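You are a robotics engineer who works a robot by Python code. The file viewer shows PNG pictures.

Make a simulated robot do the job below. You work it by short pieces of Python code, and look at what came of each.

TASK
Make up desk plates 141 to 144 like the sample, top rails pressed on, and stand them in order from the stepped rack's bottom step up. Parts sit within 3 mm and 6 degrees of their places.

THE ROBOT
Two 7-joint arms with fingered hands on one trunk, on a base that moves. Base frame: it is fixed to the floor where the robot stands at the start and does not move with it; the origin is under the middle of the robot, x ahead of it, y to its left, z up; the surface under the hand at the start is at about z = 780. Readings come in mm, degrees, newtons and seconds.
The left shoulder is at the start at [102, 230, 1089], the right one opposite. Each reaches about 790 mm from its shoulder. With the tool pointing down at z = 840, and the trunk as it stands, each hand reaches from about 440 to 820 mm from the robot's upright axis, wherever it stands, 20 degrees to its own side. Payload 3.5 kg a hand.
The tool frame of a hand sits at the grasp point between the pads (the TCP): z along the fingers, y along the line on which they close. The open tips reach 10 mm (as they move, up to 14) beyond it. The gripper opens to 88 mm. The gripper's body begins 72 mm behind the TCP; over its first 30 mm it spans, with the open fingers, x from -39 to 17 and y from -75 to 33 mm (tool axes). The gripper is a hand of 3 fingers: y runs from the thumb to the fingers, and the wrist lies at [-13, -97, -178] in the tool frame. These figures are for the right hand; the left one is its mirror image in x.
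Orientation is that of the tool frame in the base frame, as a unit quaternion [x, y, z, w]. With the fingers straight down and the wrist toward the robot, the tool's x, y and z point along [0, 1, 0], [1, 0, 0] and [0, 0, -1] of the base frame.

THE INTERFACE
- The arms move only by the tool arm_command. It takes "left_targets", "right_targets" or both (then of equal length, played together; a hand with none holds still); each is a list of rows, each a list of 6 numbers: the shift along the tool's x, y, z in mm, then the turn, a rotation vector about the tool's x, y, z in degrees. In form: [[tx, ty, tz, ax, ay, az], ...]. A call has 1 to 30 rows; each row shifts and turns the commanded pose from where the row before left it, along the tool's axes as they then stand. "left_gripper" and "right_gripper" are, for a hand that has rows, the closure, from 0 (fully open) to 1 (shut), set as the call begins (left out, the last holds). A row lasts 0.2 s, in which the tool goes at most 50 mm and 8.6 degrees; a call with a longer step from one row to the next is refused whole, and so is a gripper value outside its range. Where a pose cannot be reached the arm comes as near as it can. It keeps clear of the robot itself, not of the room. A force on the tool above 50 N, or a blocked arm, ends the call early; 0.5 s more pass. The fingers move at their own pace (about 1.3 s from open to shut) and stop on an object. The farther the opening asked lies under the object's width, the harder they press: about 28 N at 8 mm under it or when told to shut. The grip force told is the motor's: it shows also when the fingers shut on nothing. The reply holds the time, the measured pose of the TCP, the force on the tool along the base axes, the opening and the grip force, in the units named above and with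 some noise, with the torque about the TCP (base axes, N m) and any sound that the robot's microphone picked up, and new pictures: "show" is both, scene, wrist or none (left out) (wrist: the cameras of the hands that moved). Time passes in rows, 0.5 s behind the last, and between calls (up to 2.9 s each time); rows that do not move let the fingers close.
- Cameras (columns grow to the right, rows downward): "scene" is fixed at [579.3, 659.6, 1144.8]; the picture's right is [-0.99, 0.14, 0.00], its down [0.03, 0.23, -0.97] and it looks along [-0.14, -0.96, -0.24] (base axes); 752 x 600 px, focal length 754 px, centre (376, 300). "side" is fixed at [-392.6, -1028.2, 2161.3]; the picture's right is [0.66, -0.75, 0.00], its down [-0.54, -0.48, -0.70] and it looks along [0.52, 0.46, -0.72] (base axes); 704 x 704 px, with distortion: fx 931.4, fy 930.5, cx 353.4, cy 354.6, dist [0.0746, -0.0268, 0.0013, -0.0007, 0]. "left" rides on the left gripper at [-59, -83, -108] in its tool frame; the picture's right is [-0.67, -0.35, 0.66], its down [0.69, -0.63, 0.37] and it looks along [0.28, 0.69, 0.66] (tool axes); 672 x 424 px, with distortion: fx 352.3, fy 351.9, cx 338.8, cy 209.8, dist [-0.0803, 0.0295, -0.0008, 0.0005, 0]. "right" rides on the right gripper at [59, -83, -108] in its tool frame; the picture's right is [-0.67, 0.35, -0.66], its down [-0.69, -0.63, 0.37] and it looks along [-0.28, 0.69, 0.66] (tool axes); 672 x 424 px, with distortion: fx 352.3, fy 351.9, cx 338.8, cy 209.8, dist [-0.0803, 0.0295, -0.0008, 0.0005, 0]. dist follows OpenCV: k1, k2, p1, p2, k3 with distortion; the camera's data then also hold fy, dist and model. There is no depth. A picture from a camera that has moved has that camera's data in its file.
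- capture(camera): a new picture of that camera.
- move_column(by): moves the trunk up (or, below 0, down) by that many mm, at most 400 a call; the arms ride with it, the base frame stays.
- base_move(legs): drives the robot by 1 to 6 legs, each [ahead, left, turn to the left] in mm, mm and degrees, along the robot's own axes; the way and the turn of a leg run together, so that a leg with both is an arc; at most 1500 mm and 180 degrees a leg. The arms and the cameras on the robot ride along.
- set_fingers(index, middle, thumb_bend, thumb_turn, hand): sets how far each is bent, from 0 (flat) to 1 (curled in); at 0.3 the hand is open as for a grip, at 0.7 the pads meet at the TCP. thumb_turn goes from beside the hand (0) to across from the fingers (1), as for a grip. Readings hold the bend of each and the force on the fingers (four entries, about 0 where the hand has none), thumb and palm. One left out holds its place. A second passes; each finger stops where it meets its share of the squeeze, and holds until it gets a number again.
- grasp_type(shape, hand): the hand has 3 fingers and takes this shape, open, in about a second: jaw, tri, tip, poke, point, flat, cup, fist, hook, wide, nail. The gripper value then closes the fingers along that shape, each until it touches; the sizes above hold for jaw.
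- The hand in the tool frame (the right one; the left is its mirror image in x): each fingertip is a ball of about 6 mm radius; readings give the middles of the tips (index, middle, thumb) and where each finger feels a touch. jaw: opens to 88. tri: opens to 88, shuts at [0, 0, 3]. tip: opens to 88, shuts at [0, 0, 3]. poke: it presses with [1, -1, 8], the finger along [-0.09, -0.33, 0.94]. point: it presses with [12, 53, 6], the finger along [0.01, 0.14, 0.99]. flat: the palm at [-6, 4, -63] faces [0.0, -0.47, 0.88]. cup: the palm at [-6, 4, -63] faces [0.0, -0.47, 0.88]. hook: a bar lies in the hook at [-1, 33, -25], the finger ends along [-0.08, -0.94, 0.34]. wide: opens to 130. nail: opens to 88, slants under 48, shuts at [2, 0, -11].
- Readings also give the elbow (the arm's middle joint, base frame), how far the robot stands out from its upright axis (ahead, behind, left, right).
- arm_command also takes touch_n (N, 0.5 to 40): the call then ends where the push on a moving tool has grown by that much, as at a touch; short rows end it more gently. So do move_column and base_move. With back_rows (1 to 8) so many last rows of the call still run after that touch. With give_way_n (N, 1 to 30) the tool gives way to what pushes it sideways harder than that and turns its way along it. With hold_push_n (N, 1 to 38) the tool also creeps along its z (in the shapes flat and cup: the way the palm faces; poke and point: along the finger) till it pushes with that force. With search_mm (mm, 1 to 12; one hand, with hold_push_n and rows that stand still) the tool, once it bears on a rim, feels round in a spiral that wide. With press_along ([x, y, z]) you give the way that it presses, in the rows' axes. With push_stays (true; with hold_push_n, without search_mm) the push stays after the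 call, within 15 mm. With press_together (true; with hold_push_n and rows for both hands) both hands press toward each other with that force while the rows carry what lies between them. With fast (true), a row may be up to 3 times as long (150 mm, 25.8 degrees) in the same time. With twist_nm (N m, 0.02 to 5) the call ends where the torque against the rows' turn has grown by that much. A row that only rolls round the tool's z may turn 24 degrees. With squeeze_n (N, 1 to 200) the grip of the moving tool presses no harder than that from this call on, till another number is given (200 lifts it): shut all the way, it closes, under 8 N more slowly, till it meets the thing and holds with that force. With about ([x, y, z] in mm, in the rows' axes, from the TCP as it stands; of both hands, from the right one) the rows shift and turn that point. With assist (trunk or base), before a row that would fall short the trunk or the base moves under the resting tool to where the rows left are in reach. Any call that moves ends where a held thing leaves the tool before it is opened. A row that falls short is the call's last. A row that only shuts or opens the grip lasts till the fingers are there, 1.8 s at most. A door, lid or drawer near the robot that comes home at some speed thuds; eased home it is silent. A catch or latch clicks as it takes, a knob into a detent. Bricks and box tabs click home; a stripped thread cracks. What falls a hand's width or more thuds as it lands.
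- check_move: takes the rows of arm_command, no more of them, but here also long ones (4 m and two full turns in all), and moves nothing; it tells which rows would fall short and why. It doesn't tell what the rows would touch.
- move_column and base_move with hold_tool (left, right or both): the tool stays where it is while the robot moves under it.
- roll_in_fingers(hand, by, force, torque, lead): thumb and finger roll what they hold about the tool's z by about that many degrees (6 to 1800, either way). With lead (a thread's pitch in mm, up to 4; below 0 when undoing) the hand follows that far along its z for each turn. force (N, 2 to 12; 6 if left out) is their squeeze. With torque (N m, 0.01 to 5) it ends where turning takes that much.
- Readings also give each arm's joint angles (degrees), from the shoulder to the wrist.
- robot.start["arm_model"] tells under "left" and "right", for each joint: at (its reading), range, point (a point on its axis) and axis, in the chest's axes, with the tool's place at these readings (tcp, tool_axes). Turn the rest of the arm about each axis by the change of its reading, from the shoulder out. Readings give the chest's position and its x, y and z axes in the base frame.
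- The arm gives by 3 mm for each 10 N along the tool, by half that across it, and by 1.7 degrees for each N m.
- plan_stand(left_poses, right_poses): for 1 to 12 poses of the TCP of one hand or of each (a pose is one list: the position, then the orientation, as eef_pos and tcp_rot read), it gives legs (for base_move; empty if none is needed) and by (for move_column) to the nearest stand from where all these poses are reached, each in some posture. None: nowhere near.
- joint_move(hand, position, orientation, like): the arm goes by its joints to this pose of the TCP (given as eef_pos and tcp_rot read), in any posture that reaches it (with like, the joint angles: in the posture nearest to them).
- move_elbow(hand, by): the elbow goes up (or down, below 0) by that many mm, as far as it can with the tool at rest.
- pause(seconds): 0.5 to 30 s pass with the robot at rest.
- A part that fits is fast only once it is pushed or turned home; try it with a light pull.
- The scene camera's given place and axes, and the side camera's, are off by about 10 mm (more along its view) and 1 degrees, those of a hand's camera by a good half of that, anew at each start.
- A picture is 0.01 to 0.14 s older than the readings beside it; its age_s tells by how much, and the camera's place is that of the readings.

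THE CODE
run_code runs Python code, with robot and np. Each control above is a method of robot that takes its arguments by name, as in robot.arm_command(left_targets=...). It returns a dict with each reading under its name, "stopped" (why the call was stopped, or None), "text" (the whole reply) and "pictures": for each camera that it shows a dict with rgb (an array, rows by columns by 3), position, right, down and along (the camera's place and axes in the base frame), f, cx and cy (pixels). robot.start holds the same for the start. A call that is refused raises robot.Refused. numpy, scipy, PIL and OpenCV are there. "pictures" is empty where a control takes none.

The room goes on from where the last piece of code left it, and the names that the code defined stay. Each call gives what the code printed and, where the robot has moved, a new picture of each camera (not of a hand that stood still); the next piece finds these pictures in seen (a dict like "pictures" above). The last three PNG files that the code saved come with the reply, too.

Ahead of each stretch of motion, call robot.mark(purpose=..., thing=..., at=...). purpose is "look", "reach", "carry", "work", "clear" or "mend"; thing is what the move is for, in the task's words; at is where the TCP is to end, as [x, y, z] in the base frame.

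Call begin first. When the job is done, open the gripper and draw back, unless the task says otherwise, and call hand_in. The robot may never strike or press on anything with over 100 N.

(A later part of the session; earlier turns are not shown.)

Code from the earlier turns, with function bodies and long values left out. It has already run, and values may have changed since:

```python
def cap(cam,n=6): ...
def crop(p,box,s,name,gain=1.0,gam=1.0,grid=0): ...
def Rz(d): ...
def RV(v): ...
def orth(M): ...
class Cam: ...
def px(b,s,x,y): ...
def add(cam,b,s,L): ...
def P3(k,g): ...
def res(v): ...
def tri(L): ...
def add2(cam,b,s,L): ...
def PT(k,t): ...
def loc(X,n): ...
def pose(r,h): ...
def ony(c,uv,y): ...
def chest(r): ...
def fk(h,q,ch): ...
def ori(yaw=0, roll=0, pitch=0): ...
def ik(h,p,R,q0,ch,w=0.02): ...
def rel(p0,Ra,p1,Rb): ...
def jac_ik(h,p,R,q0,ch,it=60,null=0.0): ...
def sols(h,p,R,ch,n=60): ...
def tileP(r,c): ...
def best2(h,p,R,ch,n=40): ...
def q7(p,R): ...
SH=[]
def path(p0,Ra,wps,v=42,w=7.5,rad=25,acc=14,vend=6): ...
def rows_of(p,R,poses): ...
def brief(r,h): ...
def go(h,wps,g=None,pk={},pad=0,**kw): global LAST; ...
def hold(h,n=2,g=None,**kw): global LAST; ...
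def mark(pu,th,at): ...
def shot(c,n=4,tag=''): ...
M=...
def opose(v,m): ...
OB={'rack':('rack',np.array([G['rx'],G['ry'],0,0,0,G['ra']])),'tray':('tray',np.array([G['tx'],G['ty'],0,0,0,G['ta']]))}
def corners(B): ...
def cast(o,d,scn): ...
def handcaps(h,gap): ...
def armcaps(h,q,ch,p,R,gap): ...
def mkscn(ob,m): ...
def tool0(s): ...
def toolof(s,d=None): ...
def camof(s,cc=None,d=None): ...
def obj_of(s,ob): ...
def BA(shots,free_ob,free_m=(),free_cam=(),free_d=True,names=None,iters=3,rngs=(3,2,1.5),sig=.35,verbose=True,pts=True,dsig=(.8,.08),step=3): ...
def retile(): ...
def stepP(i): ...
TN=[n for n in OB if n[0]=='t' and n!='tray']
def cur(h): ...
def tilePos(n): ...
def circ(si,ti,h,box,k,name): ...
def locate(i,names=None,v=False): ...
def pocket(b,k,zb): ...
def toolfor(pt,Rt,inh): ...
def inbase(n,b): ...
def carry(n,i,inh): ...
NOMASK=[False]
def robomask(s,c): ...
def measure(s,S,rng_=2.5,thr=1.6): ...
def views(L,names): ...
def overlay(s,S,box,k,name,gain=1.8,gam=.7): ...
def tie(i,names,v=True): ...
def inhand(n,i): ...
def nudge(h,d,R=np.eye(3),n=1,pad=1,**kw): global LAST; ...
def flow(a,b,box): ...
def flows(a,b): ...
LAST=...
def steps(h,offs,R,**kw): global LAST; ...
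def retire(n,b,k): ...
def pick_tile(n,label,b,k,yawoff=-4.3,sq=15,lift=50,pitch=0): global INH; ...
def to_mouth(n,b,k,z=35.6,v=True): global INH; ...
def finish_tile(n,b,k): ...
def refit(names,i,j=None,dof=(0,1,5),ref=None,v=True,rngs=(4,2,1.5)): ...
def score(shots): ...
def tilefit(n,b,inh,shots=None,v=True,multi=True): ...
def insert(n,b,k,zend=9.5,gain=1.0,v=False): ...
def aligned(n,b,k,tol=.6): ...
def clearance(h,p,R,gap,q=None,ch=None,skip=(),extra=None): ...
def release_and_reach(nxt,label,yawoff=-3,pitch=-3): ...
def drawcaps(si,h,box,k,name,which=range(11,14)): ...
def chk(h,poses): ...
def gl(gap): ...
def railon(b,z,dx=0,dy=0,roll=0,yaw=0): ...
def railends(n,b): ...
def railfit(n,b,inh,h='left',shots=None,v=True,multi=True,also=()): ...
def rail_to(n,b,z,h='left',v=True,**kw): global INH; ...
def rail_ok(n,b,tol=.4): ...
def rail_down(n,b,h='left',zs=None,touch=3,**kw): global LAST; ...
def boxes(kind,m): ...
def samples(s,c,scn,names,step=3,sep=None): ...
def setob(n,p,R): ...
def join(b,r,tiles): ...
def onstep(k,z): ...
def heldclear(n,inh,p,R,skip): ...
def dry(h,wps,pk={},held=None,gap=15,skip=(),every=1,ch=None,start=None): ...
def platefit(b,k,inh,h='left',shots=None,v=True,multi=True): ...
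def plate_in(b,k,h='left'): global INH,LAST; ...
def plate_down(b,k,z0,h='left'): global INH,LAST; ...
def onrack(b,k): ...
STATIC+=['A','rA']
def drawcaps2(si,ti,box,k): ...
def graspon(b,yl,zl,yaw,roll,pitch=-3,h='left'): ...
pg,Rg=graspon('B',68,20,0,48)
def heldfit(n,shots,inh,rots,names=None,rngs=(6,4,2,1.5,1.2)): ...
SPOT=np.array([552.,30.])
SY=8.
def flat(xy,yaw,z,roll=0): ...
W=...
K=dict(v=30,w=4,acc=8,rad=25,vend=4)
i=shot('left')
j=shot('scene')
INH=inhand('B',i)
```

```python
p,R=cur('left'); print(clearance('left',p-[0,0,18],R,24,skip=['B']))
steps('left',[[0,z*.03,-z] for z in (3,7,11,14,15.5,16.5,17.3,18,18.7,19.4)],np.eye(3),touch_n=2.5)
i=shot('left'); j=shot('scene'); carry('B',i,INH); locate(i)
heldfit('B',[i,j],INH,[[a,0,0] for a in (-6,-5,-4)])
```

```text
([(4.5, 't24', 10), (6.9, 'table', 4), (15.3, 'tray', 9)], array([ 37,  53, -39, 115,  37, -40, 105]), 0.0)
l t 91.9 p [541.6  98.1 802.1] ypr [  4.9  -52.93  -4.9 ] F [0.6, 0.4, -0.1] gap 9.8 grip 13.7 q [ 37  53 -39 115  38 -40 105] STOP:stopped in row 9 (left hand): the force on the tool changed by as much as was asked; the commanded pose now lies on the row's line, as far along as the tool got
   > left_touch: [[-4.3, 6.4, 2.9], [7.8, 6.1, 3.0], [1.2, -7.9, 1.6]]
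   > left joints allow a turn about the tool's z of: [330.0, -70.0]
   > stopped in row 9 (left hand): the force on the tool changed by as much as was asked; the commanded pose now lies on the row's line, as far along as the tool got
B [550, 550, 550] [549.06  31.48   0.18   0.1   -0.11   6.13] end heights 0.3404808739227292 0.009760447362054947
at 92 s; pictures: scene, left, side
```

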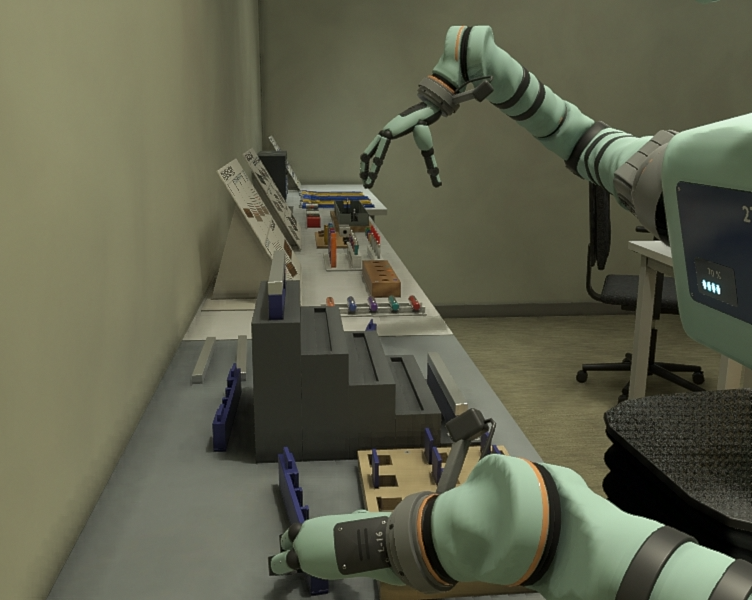

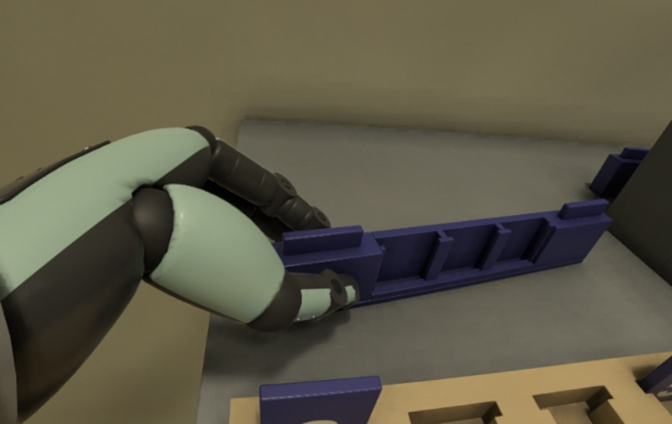

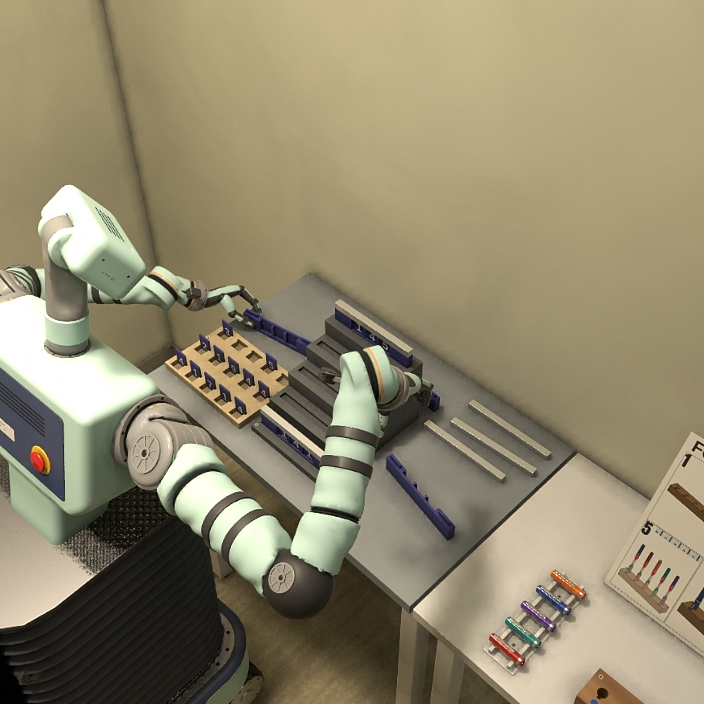

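```python
p,R=cur('left'); mark('clear','plate base',[490,90,900])
hold('left',1,g=gl(22))
W=[(p+[1,14,36],R),(p+[-10,10,70],ori(2,35,-3)),([475,80,900],ori(-3,5,-3))]; K=dict(v=34,w=7,acc=10,rad=18,vend=10)
dry('left',W,K,gap=22,skip=['B'])
go('left',W,pk=K)
mark('reach','digit tile 1',tilePos('t03'))
LAST=robot.move_column(by=100,hold_tool='both'); brief(LAST,'left'); brief(LAST,'right')
print(LAST['trunk travel left (down, up)'],LAST['chest position'],LAST['chest axes'])
i=shot('left'); j=shot('scene'); locate(i,v=True); OB['B'][1][2:5]=0; refit(['B'],i,j); STATIC.append('B')
for n in ['t00','t01','t03','t04','t14','t24']:
    t=tilePos(n); Rg=ori(-4,0,-3); print(n,chk('left',[(t+[0,0,55],Rg),(t+[0,0,-1],Rg),(t+[0,0,55],Rg),([549,31,870],ori(6,0,-3)),([549,31,825],ori(6,0,-3))])[:210])
```

```text
l t 93.0 p [540.9 100.  803.1] ypr [  4.9  -52.93  -4.9 ] F [0.2, -0.8, 0.4] gap 20.6 grip 0.0 q [ 37  53 -39 115  38 -40 105] 
   > left_mean force: [0.01, -0.07, 0.48]
   > right_mean force: [-0.07, 0.18, 0.0]
   > left joints allow a turn about the tool's z of: [330.0, -70.0]
rows 11 arm (7.5, 't24', 10, 0) held (1000000000.0,) end q [  80   54  -57  132   84 -114  125] 0.0
every row is in reach
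l t 95.7 p [475.4  79.4 900.8] ypr [-3.14 -4.78 -3.22] F [-0.7, -0.6, 0.2] gap 21.4 grip 0.1 q [  82   55  -60  132   84 -112  126] 
   > left joints allow a turn about the tool's z of: [160.0, -30.0]
l t 97.9 p [475.8  80.8 899.2] ypr [-3.05 -4.86 -3.13] F [-0.1, 0.0, 0.0] gap 21.4 grip 0.0 q [ 64  48 -68 119  58 -94 114] 
r t 97.9 p [ 370.5 -436.6 1049.2] ypr [-0.    0.08  0.24] F [1.3, 0.4, 0.4] gap 87.3 grip 0.1 q [-33  87  48 125 102 -76  49] 
[-252.0, 202.0] [5.8, -0.5, 1176.4] [[0.9938, 0.0001, -0.1115], [0.0, 1.0, 0.0011], [0.1115, -0.001, 0.9938]]
81 left 294 med|e| 0.15 [-1.41 -0.74  1.09  0.12 -0.21  0.1 ]
B [549.4   31.62   0.     0.     0.     5.88]
t00 every row is in reach
t01 every row is in reach
t03 every row is in reach
t04 every row is in reach
t14 every row is in reach
t24 every row is in reach
at 98 s; pictures: scene, left, side
```

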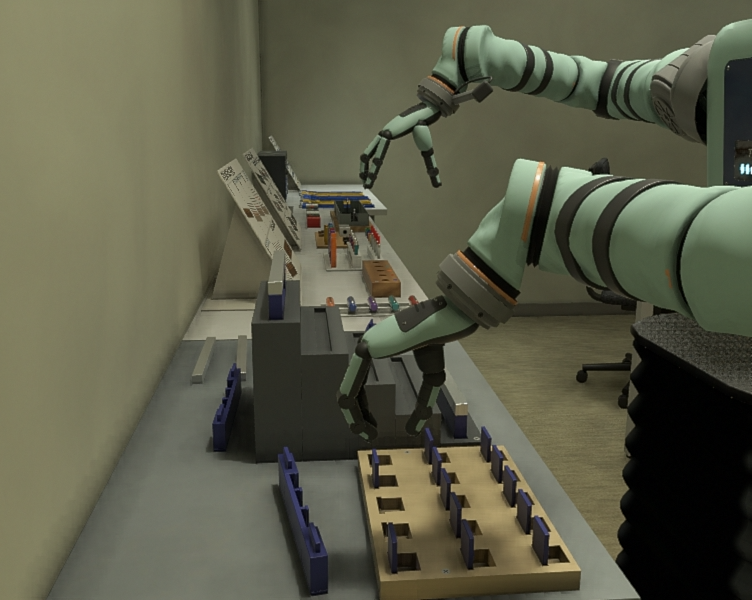

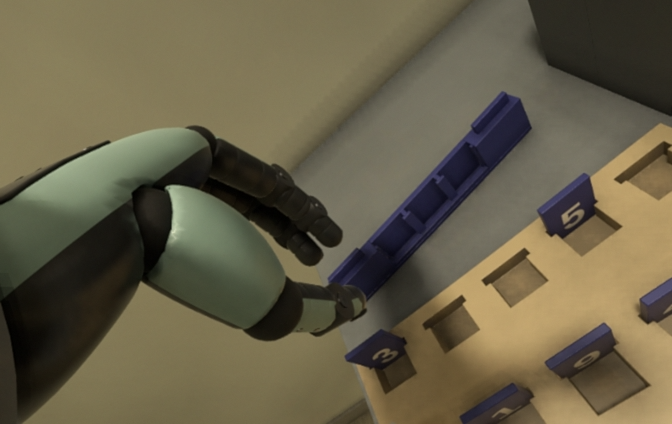

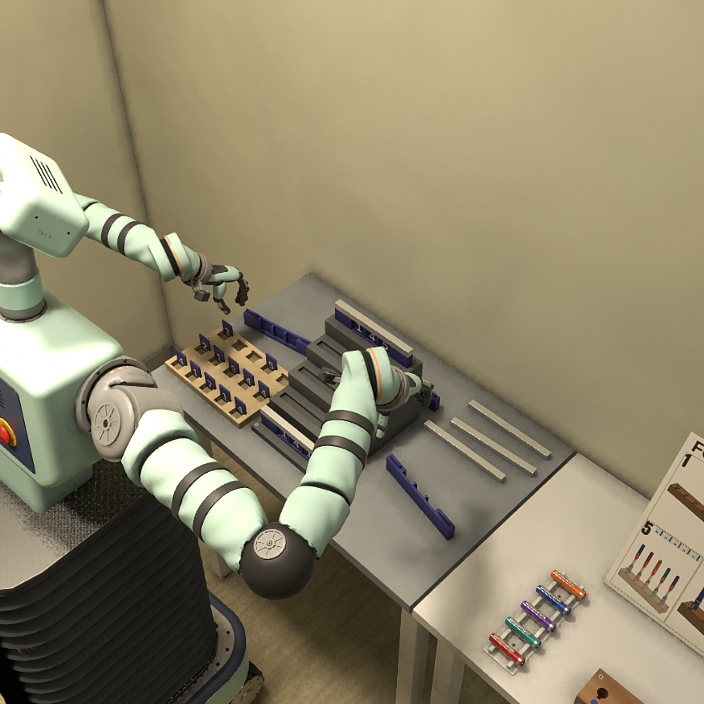

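```python
far=[n for n in ('t21','t24','t10','t11','t12','t14')]
Amat=np.array([[1,int(n[1]),int(n[2])] for n in far]); co=np.linalg.lstsq(Amat,np.array([OB[n][1][:2] for n in far]),rcond=None)[0]
for n in TN:
    if n in OB and (n[1]=='0' or n=='t13'): OB[n][1][:2]=np.array([1,int(n[1]),int(n[2])])@co
def attile(n):
    i=shot('left'); locate(i,[k for k in STATIC if k!=n]); v0=OB[n][1].copy()
    NOMASK[0]=True; BA([i],{n:[0,1]},free_d=False,names=[n],pts=False,rngs=(3,2,1.5),step=1.5,verbose=False); NOMASK[0]=False
    print(n,'moved by',OB[n][1][:2]-v0[:2],'hand at',toolof(SH[i])[0]-tilePos(n)); 
    u,w=camof(SH[i]).proj(tilePos(n)-[0,0,15]).astype(int); crop(SH[i],(u-50,w-45,u+50,w+45),2.5,'b.png',2,.7)
    return np.linalg.norm((toolof(SH[i])[0]-tilePos(n))[:2])<4.5 and np.linalg.norm(OB[n][1][:2]-v0[:2])<2.5
YO,PI=-1.5,-3
def reach_tile(n,label,via=()):
    t=tilePos(n); Rg=ori(OB['tray'][1][5]+YO,0,PI); mark('reach',label,t+[0,0,-1])
    go('left',list(via)+[(t+[8,0,45],Rg),(t+[0,0,22],Rg)],pk=dict(v=36,acc=11,rad=16,vend=5)); return attile(n)
def release_tile():
    p,R=cur('left'); mark('clear','digit tile',p+[0,0,25])
    steps('left',[[0,0,.5],[0,0,1]],np.eye(3),left_gripper=0.76)
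    p,R=cur('left'); return [(p+[0,0,34],R)]
if reach_tile('t03','digit tile 1'):
    i,j=pick_tile('t03','digit tile 1','B',1,yawoff=YO,sq=8,pitch=PI)
```

```text
l t 99.5 p [357.1  77.3 846.2] ypr [-4.54  0.04 -3.  ] F [-0.1, 0.1, -0.7] gap 21.4 grip 0.0 q [  54   43  -79  134   51 -116  132] 
   > left joints allow a turn about the tool's z of: [200.0, -20.0]
t03 moved by [0.39 0.25] hand at [-1.84  0.01 22.75]
l t 100.5 p [360.5  77.8 820.9] ypr [-4.62  0.03 -2.84] F [-0.7, -0.1, -0.5] gap 21.4 grip 0.0 q [  53   42  -81  130   46 -111  130] 
   > left joints allow a turn about the tool's z of: [210.0, -30.0]
l t 101.8 p [360.6  77.8 821.2] ypr [-4.62  0.12 -2.91] F [-0.1, 0.5, 0.7] gap 0.4 grip 8.1 q [  53   42  -81  130   46 -111  130] 
   > left_mean force: [0.16, -0.04, 0.45]
   > left_touch: [[-5.4, -1.0, 2.9], [9.4, -0.4, 3.1], [-0.1, -4.0, 2.4]]
   > right_mean force: [0.06, 0.0, -0.08]
   > left joints allow a turn about the tool's z of: [210.0, -30.0]
in hand [ 1.23 -0.88 -1.81] [3.3, 1.4, 0.0, 0.1, 4.8, 0.0]
l t 104.6 p [547.5  64.5 861.5] ypr [ 4.06  0.05 -3.09] F [0.0, -0.1, 0.8] gap 0.4 grip 8.0 q [ 66  35 -69  96  56 -93 110] 
   > left_touch: [[-5.0, 1.2, 3.0], [9.3, -0.1, 3.2], [0.5, -3.1, 2.4]]
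   > left joints allow a turn about the tool's z of: [140.0, -80.0]
predicted [ 0.88 34.09 45.23] [-0.07 -0.38 -0.39]
fitted 321 [ 1.37 32.64 45.96] [-1.67  0.06  0.19]
fitted 321 [ 1.37 32.64 45.96] [-1.67  0.06  0.19]
fitted 321 [ 1.37 32.64 45.96] [-1.67  0.06  0.19]
at 105 s; pictures: scene, left, side, b.png, a.png
```

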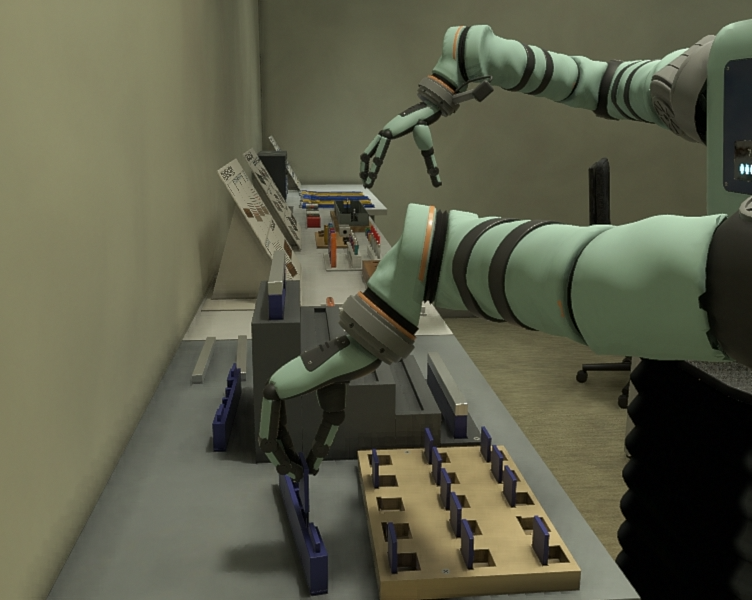

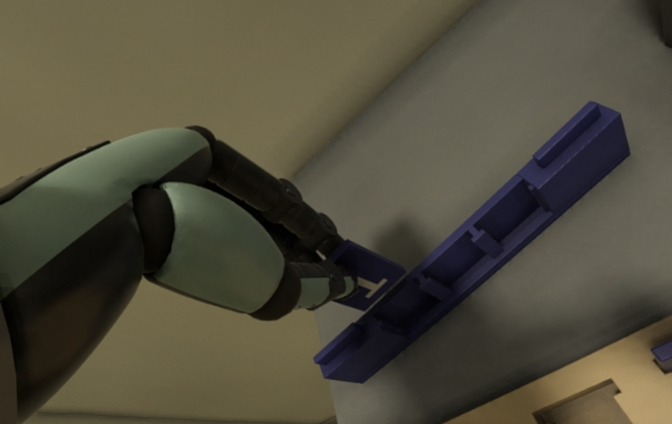

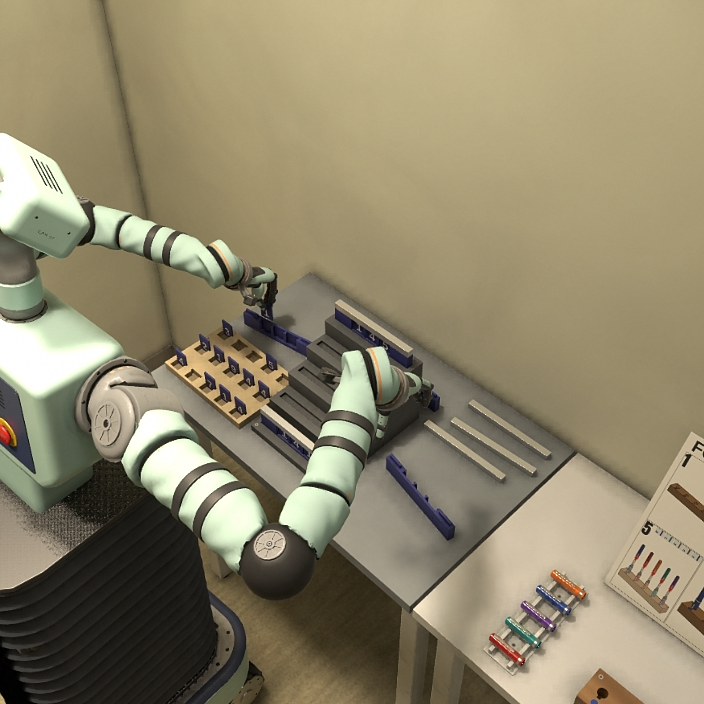

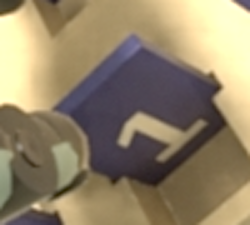

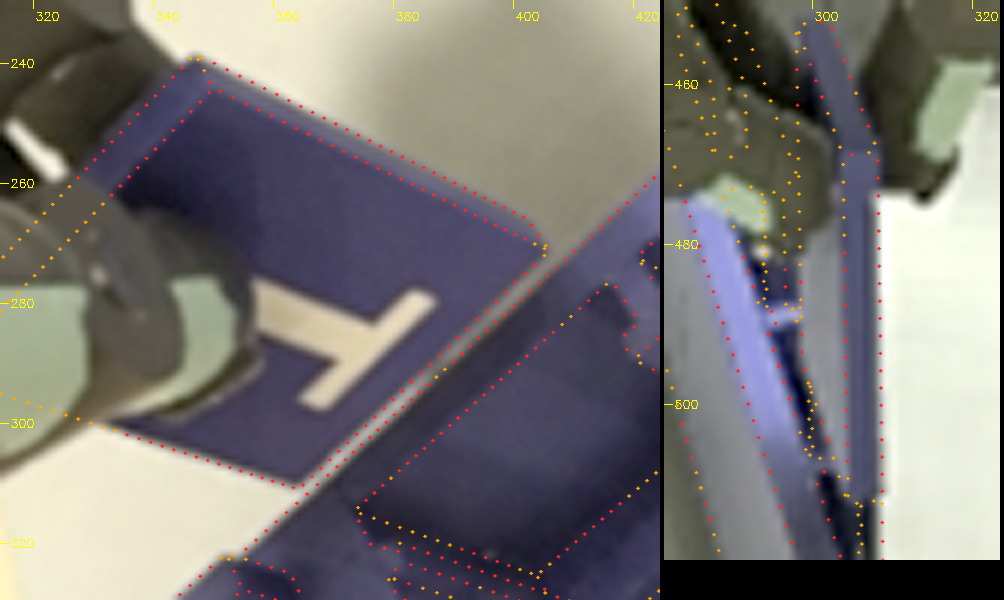

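```python
def seat(n,b,k):
    global INH
    to_mouth(n,b,k,v=False)
    if not aligned(n,b,k,.75):
        pa,Ra=toolfor(*pocket(b,k,35.0),INH); go('left',[(pa,Ra)],pk=dict(v=3,w=1.5,vend=2),pad=1)
        i,j=tilefit(n,b,INH,v=True); INH=inhand(n,i)
        if not aligned(n,b,k,.8): print('not aligned'); return False
    return finish_tile(n,b,k)
def next_tile(n,label,b,k):
    via=release_tile()
    if reach_tile(n,label,via):
        r=pick_tile(n,label,b,k,yawoff=YO,sq=8,pitch=PI); return r is not None
    return False
if seat('t03','B',1): ok=next_tile('t04','digit tile 4','B',0)
```

```text
l t 105.8 p [546.2  64.4 854.1] ypr [ 4.1   1.52 -2.98] F [-0.2, -0.1, 0.4] gap 0.5 grip 7.8 q [ 66  34 -70  94  55 -94 110] 
   > left_touch: [[-3.8, 0.7, 2.5], [9.1, 0.3, 3.6], [-0.3, -2.9, 2.9]]
   > left joints allow a turn about the tool's z of: [140.0, -80.0]
predicted [ 0.56 33.53 35.76] [-0.11  0.16  0.22]
fitted 265 [ 0.19 33.38 35.53] [-0.34  0.97 -0.15]
fitted 265 [ 0.19 33.38 35.53] [-0.34  0.97 -0.15]
fitted 266 [ 0.19 33.38 35.53] [-0.35  0.97 -0.14]
l t 108.9 p [546.9  65.2 825.4] ypr [ 4.1   1.52 -2.98] F [0.1, 0.5, 0.1] gap 0.6 grip 8.2 q [ 64  33 -72  92  51 -90 109] 
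   > left_touch: [[-5.9, 1.4, 3.2], [9.7, -0.6, 3.1], [-1.1, -2.7, 2.6]]
   > left joints allow a turn about the tool's z of: [60.0, -80.0]
predicted [-0.19 33.97  8.79] [-0.35  0.96 -0.13]
fitted 120 [-0.11 34.14  9.11] [0.44 0.66 0.94]
OK
l t 110.5 p [545.8  66.6 826.5] ypr [ 4.1   1.52 -2.98] F [0.1, 0.0, -0.4] gap 19.5 grip 0.0 q [ 64  33 -72  92  51 -90 109] 
   > left joints allow a turn about the tool's z of: [60.0, -80.0]
l t 112.9 p [359.8 122.3 844.8] ypr [-4.38  0.03 -2.84] F [0.2, 0.0, 0.0] gap 20.3 grip 0.0 q [  50   52  -76  137   46 -108  125] 
   > left joints allow a turn about the tool's z of: [80.0, -30.0]
t04 moved by [0.58 0.29] hand at [-2.32 -1.2  22.16]
l t 113.8 p [362.6 122.9 823.1] ypr [-5.04 -0.34 -3.26] F [-0.5, 0.3, 0.0] gap 20.3 grip 0.2 q [  49   52  -79  134   40 -102  123] 
   > left joints allow a turn about the tool's z of: [230.0, -40.0]
l t 115.3 p [362.3 122.9 823.2] ypr [-5.04 -0.34 -3.26] F [-0.4, 0.2, -0.8] gap 0.2 grip 7.8 q [  49   52  -79  134   40 -102  123] 
   > left_mean force: [-0.09, -0.04, 0.24]
   > left_touch: [[-5.3, 1.8, 4.1], [9.1, 0.6, 1.7], [-0.1, -2.6, 2.9]]
   > right_mean force: [0.19, -0.1, -0.12]
   > left joints allow a turn about the tool's z of: [230.0, -40.0]
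in hand [ 0.71 -0.84 -0.53] [5.7, 1.4, 0.1, 0.1, 7.2, 0.0]
l t 118.1 p [553.4  31.6 863.6] ypr [ 4.13 -0.2  -3.32] F [-0.1, -0.8, 0.6] gap 0.2 grip 8.1 q [ 68  29 -69  91  55 -94 110] 
   > left_touch: [[-5.4, -0.3, 3.2], [8.8, 1.4, 3.0], [0.1, -2.8, 3.3]]
   > left joints allow a turn about the tool's z of: [140.0, -80.0]
predicted [ 2.37 -0.14 45.1 ] [ 0.15 -0.12  0.11]
fitted 201 [ 1.2   0.04 45.41] [ 1.4   3.1  -7.59]
fitted 201 [ 1.2   0.04 45.42] [ 1.4   3.1  -7.59]
fitted 203 [ 1.16  0.03 45.43] [ 1.4   3.14 -7.66]
at 118 s; pictures: scene, left, side, b.png, a.png
```

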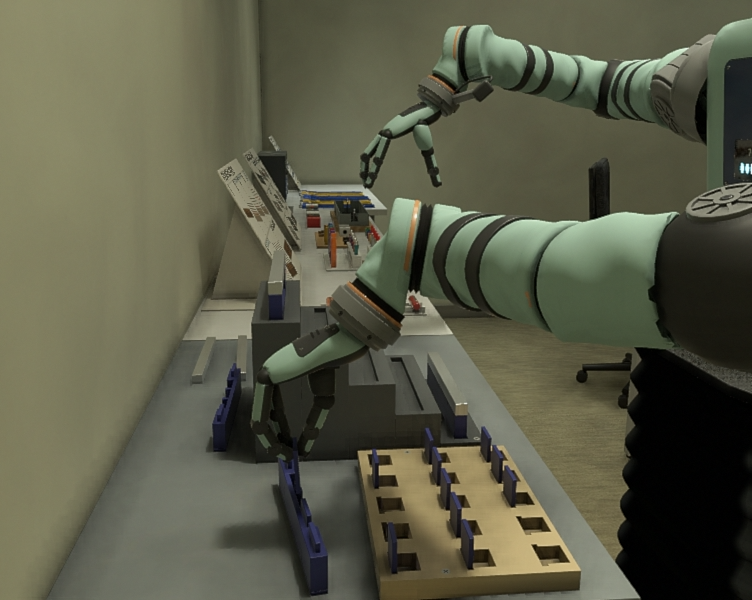

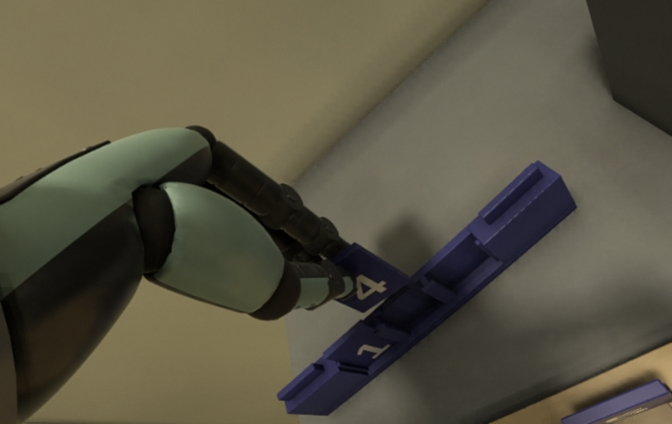

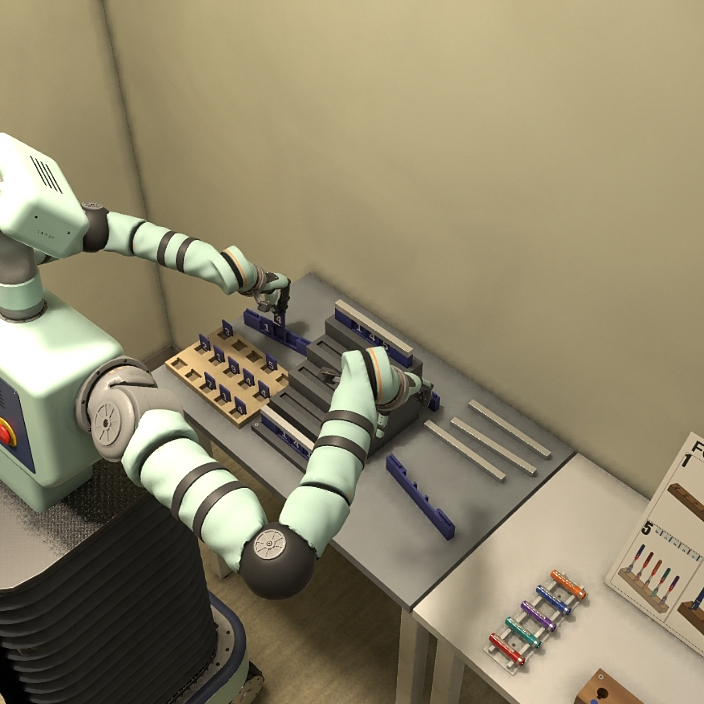

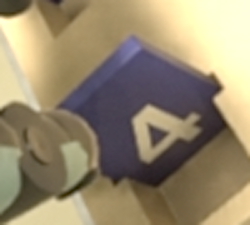

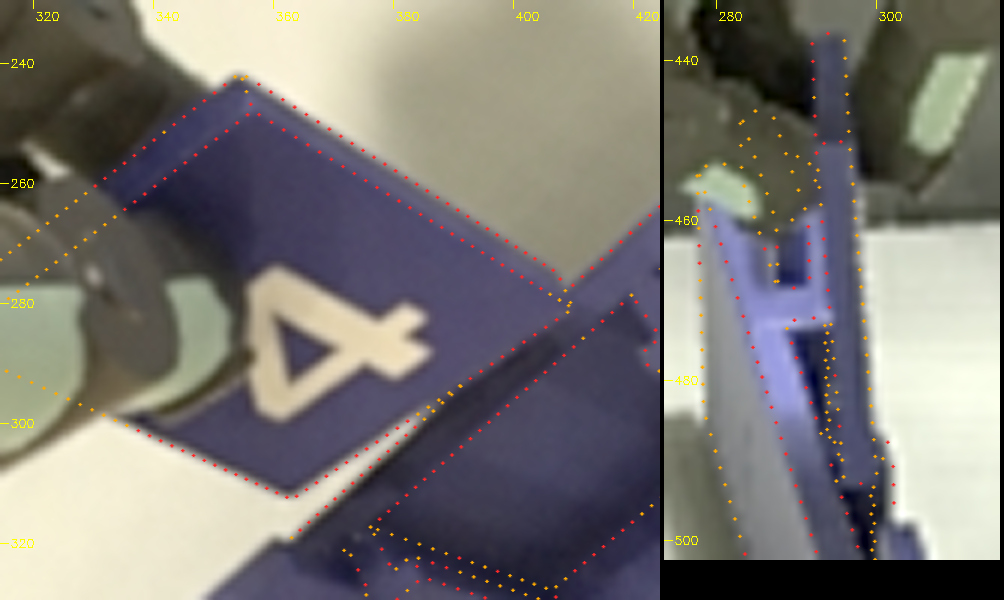

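```python
if seat('t04','B',0): ok=next_tile('t14','digit tile 2','B',-1)
```

```text
l t 119.5 p [549.2  32.5 854.5] ypr [11.53 -1.62 -6.35] F [-0.7, 0.8, -0.8] gap 0.2 grip 7.7 q [  66   27  -70   91   52 -100  122] 
   > left_touch: [[-4.0, 0.1, 3.2], [9.5, 2.1, 2.8], [-0.2, -2.8, 2.6]]
   > left joints allow a turn about the tool's z of: [70.0, -70.0]
predicted [-0.01  0.27 34.77] [-0.08  0.01 -0.19]
fitted 271 [-0.14  0.26 34.5 ] [-0.38  0.45  0.11]
fitted 271 [-0.14  0.26 34.5 ] [-0.38  0.44  0.11]
fitted 271 [-0.14  0.26 34.5 ] [-0.38  0.45  0.11]
l t 122.5 p [550.1  31.4 827.7] ypr [11.53 -1.77 -6.18] F [-0.5, 0.7, 0.2] gap 0.2 grip 7.8 q [ 64  26 -72  88  48 -96 121] 
   > left_touch: [[-2.4, 0.6, 3.0], [8.9, 1.3, 3.1], [-0.2, -2.8, 3.8]]
   > left joints allow a turn about the tool's z of: [70.0, -70.0]
predicted [-0.18 -0.89  9.74] [-0.39  0.41  0.1 ]
fitted 103 [ 0.38 -0.39 10.04] [-0.63 -0.66  1.6 ]
OK
l t 124.0 p [550.2  31.6 827.9] ypr [11.53 -1.77 -6.18] F [0.0, 0.1, -0.3] gap 20.6 grip 0.0 q [ 64  26 -72  88  48 -96 121] 
   > left joints allow a turn about the tool's z of: [70.0, -70.0]
l t 126.3 p [419.1 119.7 848. ] ypr [-4.22 -0.14 -2.84] F [0.3, 0.5, -1.2] gap 20.6 grip 0.2 q [ 54  52 -73 127  48 -97 116] 
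   > left joints allow a turn about the tool's z of: [60.0, -40.0]
t14 moved by [0.38 0.42] hand at [-2.57 -0.9  23.28]
l t 127.2 p [421.7 120.5 822. ] ypr [-4.79 -0.1  -3.33] F [-0.1, 0.3, 0.1] gap 20.6 grip 0.1 q [ 52  50 -75 124  43 -93 114] 
   > left joints allow a turn about the tool's z of: [70.0, -50.0]
l t 128.5 p [421.9 120.6 822.2] ypr [-4.79 -0.1  -3.33] F [0.2, -0.3, -1.3] gap 0.0 grip 7.9 q [ 52  50 -75 124  43 -93 114] 
   > left_mean force: [-0.1, 0.05, 0.06]
   > left_touch: [[-5.4, -0.2, 4.4], [8.9, -0.4, 1.9], [0.5, -3.6, 3.3]]
   > right_mean force: [0.06, -0.23, -0.29]
   > left joints allow a turn about the tool's z of: [70.0, -50.0]
in hand [ 0.93 -0.62 -0.97] [5.4, 0.7, 0.0, 0.1, 6.1, 0.1]
l t 131.5 p [555.2  -4.5 861.8] ypr [ 4.46  0.12 -3.17] F [-0.1, 0.8, 0.4] gap 0.0 grip 7.8 q [ 70  23 -70  85  56 -96 112] 
   > left_touch: [[-5.2, -1.7, 2.3], [9.9, 1.3, 3.4], [0.2, -3.7, 3.0]]
   > left joints allow a turn about the tool's z of: [130.0, -70.0]
predicted [  0.82 -34.59  43.92] [0.38 0.12 0.2 ]
fitted 208 [ -0.74 -35.86  44.09] [-0.89  1.78 -6.63]
fitted 208 [ -0.74 -35.86  44.09] [-0.89  1.78 -6.63]
fitted 208 [ -0.74 -35.86  44.09] [-0.89  1.78 -6.63]
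at 132 s; pictures: scene, left, side, b.png, a.png
```

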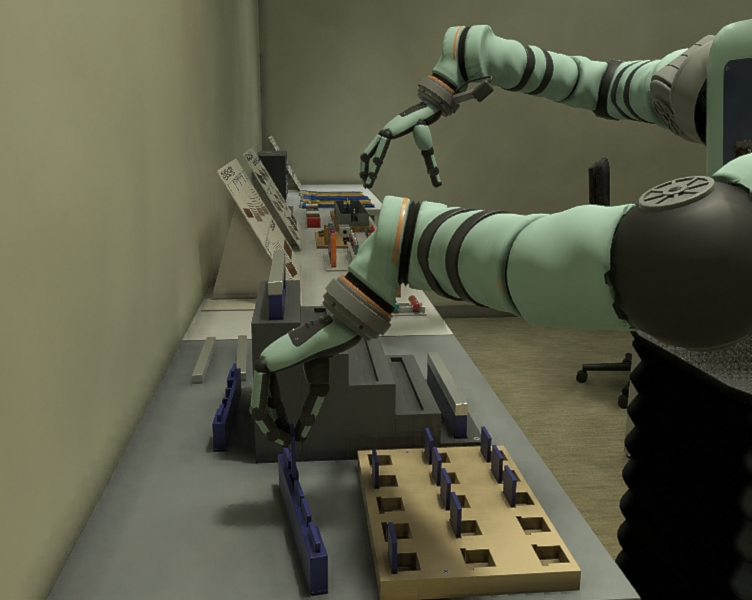

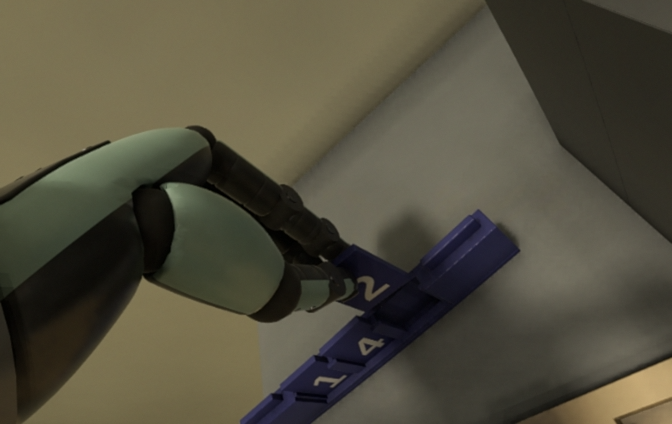

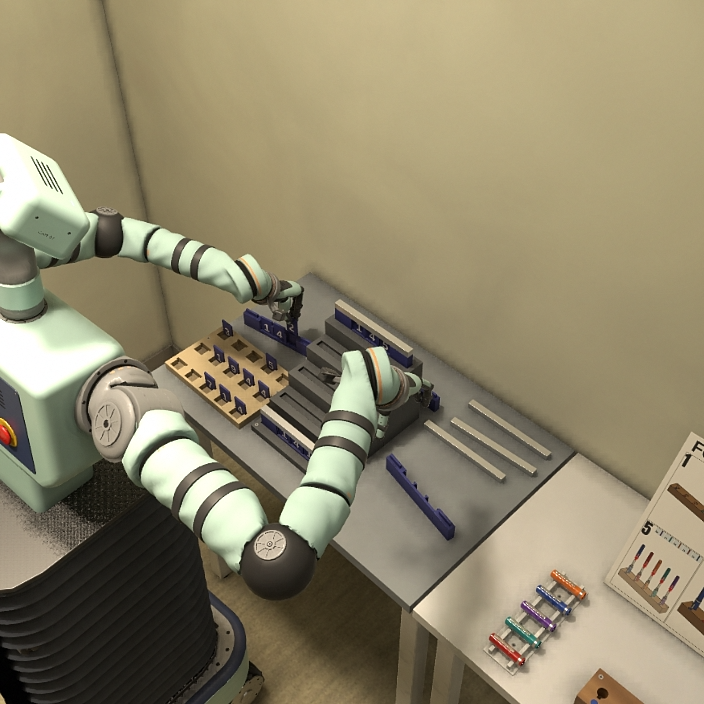

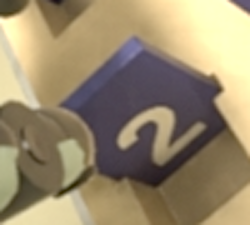

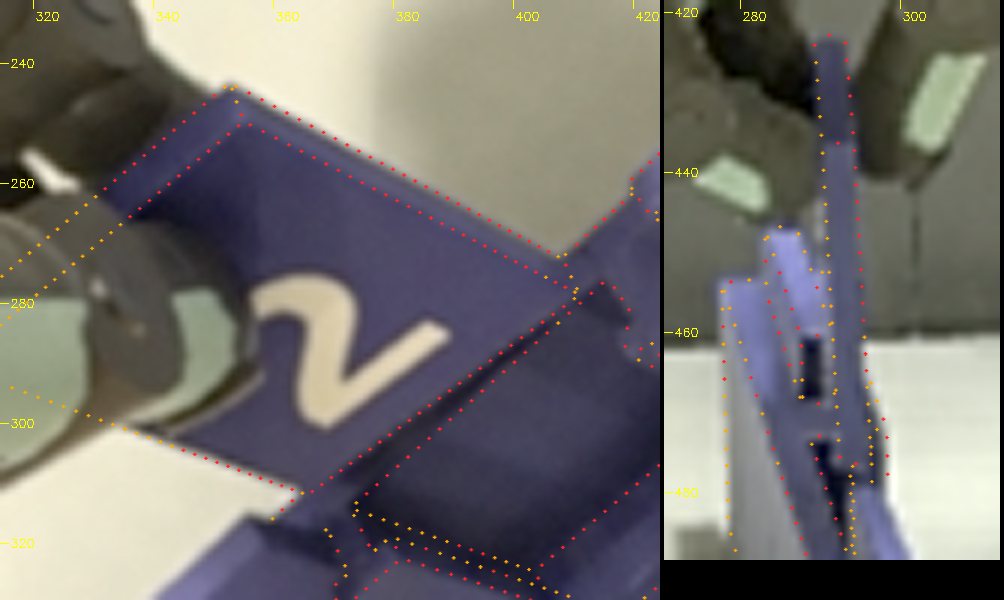

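```python
YO=1.5
ok=seat('t14','B',-1)
r1p=opose(OB['r1'][1],M)[0]; Rg=ori(-3,0,-2); qR=LAST['right_joint angles']
print(chk('right',[(r1p+[0,0,90],Rg),(r1p+[0,0,12],Rg),(r1p+[0,0,120],Rg),([440,-400,990],Rg),([420,-250,990],Rg)]))
q=qR
for nm,p,R in [('pre',r1p+[0,0,90],Rg),('rail1',r1p+[0,0,12],Rg),('a',[440,-400,990],Rg),('b',[420,-200,990],Rg),('c',[470,0,950],ori(4,0,-2)),('spot',[549,31,824],ori(6,0,-2)),('c',[450,0,950],ori(4,0,-2)),('s1up',stepP(1)+[0,0,100],Rg),('s1',stepP(1)+[0,0,40],Rg),('s2',stepP(2)+[0,0,40],Rg),('s3',stepP(3)+[0,0,40],Rg)]:
    c,q,e=clearance('right',np.array(p,float),R,20,q,skip=['r1','B','t03','t04','t14']); print(nm,c,q,e,fk('right',q,chest(LAST))[2][3])
```

```text
l t 132.7 p [553.9  -2.4 854.2] ypr [10.69  1.07 -5.07] F [-0.4, -0.7, 0.3] gap 0.0 grip 8.4 q [  69   20  -70   83   55 -102  120] 
   > left_touch: [[-6.3, -0.2, 3.0], [9.8, 0.1, 1.4], [-1.0, -3.6, 2.7]]
   > left joints allow a turn about the tool's z of: [140.0, -70.0]
predicted [  0.15 -33.84  35.82] [-0.08 -0.14 -0.48]
fitted 222 [  0.19 -33.83  35.67] [ 0.85 -0.03  1.5 ]
fitted 222 [  0.19 -33.83  35.67] [ 0.85 -0.03  1.5 ]
fitted 222 [  0.18 -33.83  35.67] [ 0.85 -0.03  1.5 ]
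l t 133.4 p [553.7  -0.8 852.4] ypr [ 9.66 -0.11 -5.2 ] F [-0.6, -0.9, -0.4] gap 0.0 grip 8.3 q [  69   21  -71   84   54 -100  119] 
   > left_touch: [[-6.0, 1.0, 2.8], [10.8, -0.6, 2.0], [-1.1, -3.1, 3.4]]
   > left joints allow a turn about the tool's z of: [70.0, -70.0]
predicted [ -0.22 -34.57  34.95] [-0.28 -0.21  0.37]
fitted 236 [ -0.11 -34.49  34.74] [-0.27 -0.07  0.45]
fitted 236 [ -0.11 -34.49  34.74] [-0.27 -0.07  0.45]
fitted 236 [ -0.11 -34.49  34.74] [-0.27 -0.07  0.45]
l t 136.3 p [554.3  -1.9 828.2] ypr [ 9.58 -0.1  -5.03] F [-0.4, -0.4, 0.8] gap 0.0 grip 7.9 q [ 67  20 -72  81  50 -96 118] 
   > left_touch: [[-6.2, -0.7, 2.9], [9.7, 0.4, 2.2], [-1.0, -4.3, 2.4]]
   > left joints allow a turn about the tool's z of: [60.0, -70.0]
predicted [  0.52 -34.45   9.02] [-0.18 -0.14  0.54]
fitted 82 [  0.4  -34.48   9.24] [-0.13 -0.27  0.86]
OK
every row is in reach
pre [(69.9, 'rack', 12), (70.1, 'r2', 0), (76.0, 'rS', 12)] [-65 146  25  89  16  -7 128] 51.7 [ 227.92 -436.81 1288.85]
rail1 [(1.1, 'r2', 1), (1.4, 'table', 8), (37.6, 'rack', 12)] [-65 146  22  91  -9  -6 152] 113.8 [ 227.12 -437.94 1288.24]
a [(105.4, 'rack', 0), (107.4, 'rS', 1), (111.6, 'S', 1)] [-22 145  -7 120  28 -11 122] 0.0 [ 152.47 -423.39 1385.27]
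b [(92.7, 'rack', 0), (94.3, 'rS', 5), (101.9, 'S', 1)] [-55 145  55 132  70 -64 122] 0.2 [ 219.12 -421.56 1327.13]
c [(105.1, 'rack', 4), (116.3, 'rS', 5), (117.3, 'S', 5)] [-65 146  67 130  51 -46 122] 145.0 [ 233.42 -422.8  1303.06]
spot [(35.3, 'table', 8), (43.8, 'tray', 8), (51.1, 't21', 9)] [-65 146  56 125  31 -32 128] 257.2 [ 233.1  -425.95 1298.52]
c [(107.2, 'rack', 4), (117.1, 't21', 4), (117.8, 't11', 8)] [-65 146  68 133  52 -48 124] 139.5 [ 233.41 -422.54 1303.49]
s1up [(49.5, 'rack', 0), (87.3, 'rA', 8), (97.5, 'rS', 5)] [-65 146  52 132  54 -62 131] 6.5 [ 232.78 -427.21 1296.98]
s1 [(-1.7, 'rack', 0), (33.6, 'rA', 8), (44.7, 'A', 8)] [-65 146  42 130  37 -50 136] 43.4 [ 231.51 -430.59 1293.47]
s2 [(-1.7, 'rack', 0), (47.3, 'S', 5), (53.9, 'rS', 6)] [-65 146  49 123  48 -47 124] 33.1 [ 232.47 -428.19 1295.88]
s3 [(-3.1, 'rS', 5), (-1.7, 'rack', 0), (0.7, 'S', 5)] [-65 146  54 114  60 -45 110] 32.0 [ 232.95 -426.57 1297.74]
at 136 s; pictures: scene, left, side, a.png
```

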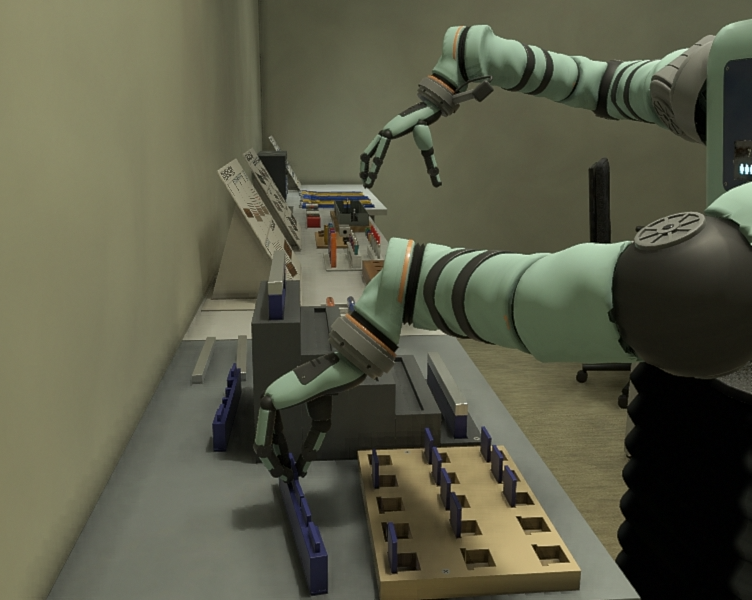

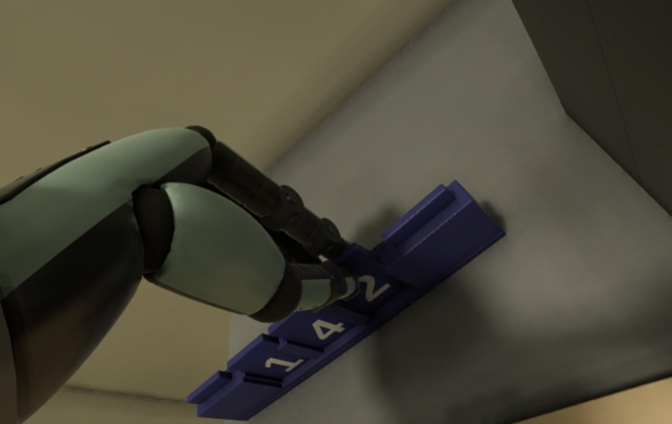

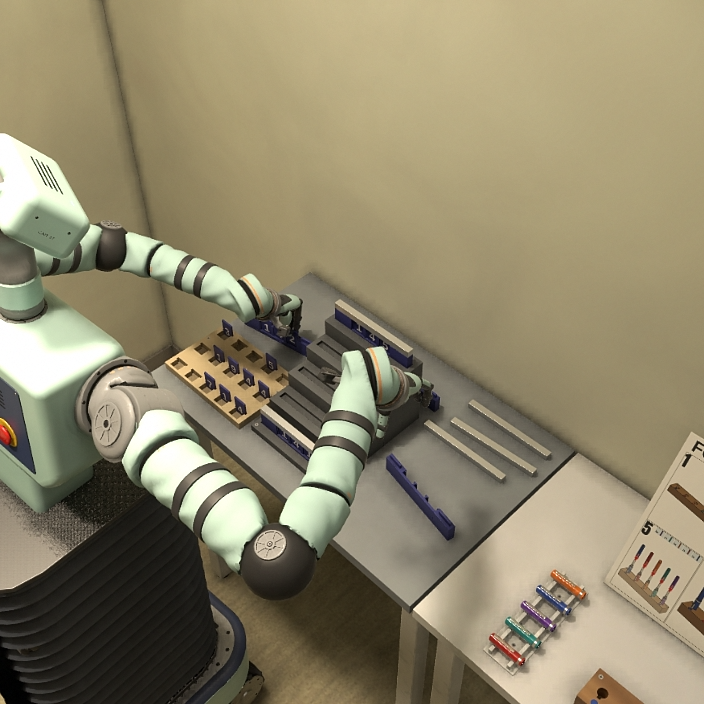

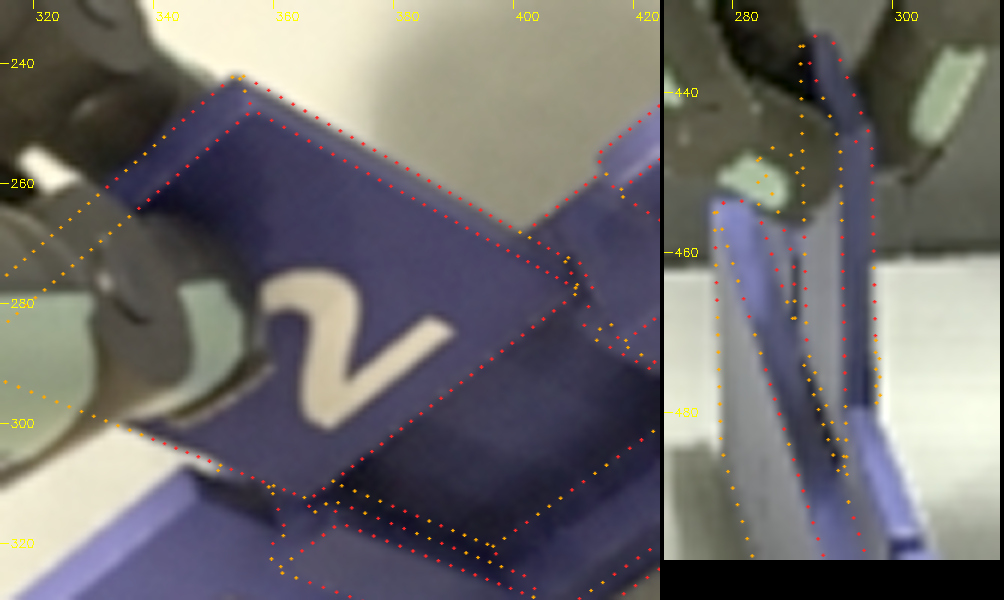

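```python
def go2(WL,WR,gL=None,gR=None,pkL={},pkR={},**kw):
    global LAST
    rs={}
    for h,W,pk in (('left',WL,pkL),('right',WR,pkR)):
        p,R=cur(h); rs[h]=rows_of(p,R,path(p,R,W,**pk))
    n=max(map(len,rs.values()))
    for h in rs: rs[h]+=[[0.]*6]*(n-len(rs[h]))
    for i in range(0,n,30):
        a={h+'_targets':rs[h][i:i+30] for h in rs}
        if i==0:
            if gL is not None: a['left_gripper']=float(gL)
            if gR is not None: a['right_gripper']=float(gR)
        LAST=robot.arm_command(**a,**kw)
        if LAST['stopped']: break
    brief(LAST,'left'); brief(LAST,'right')
PARK=([430,250,925],ori(-3,0,-3))
via=release_tile()
Rg=ori(OB['r1'][1][5]+1,0,-2); WR=[(r1p+[-15,0,110],Rg),(r1p+[0,0,40],Rg)]; KR=dict(v=42,acc=12,rad=25,vend=5)
dry('right',WR,KR,gap=30,skip=['r1'])
mark('reach','top rail',r1p+[0,0,12])
go2(via+[([500,90,900],ori(2,0,-3)),PARK],WR,gR=gl(28),pkL=dict(v=36,acc=11,rad=18,vend=8),pkR=KR)
i=shot('right'); locate(i,v=True); print(toolof(SH[i])[0]-r1p,LAST['right_fingertips'])
views([(i,(0,0,672,424),1.8)],['r1','r2','r3','C','D','rack'])
```

```text
l t 137.9 p [554.4  -1.8 828.3] ypr [ 9.74 -0.12 -5.2 ] F [0.5, -0.9, -0.1] gap 19.7 grip 0.1 q [ 67  20 -72  81  50 -96 118] 
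   > left joints allow a turn about the tool's z of: [60.0, -70.0]
rows 11 arm (22.1, 'r2', 0, 10) held (1000000000.0,) end q [-65 146  22  93  -6 -11 152] 90.0
every row is in reach
l t 141.8 p [429.9 250.9 927.5] ypr [-3. -0. -3.] F [-0.5, 1.0, 0.0] gap 19.7 grip 0.1 q [ 51  82 -60 136  58 -76  98] 
   > left joints allow a turn about the tool's z of: [40.0, -50.0]
   > right joints allow a turn about the tool's z of: [130.0, -70.0]
r t 141.8 p [ 563.2 -438.6  819.6] ypr [-1.78  0.04 -2.27] F [0.0, 0.1, -0.6] gap 28.9 grip 0.1 q [ 30  60 -27  79  66 -54  34] 
   > left joints allow a turn about the tool's z of: [40.0, -50.0]
   > right joints allow a turn about the tool's z of: [130.0, -70.0]
109 right 746 med|e| 0.18 [ 0.89  0.97 -1.27  0.01 -0.01 -0.07]
[-0.04  1.45 40.17] [[4.9, 19.8, 2.3], [-8.9, 20.0, 3.4], [0.4, -21.2, 2.6]]
at 142 s; pictures: scene, right, left, side, a.png
```

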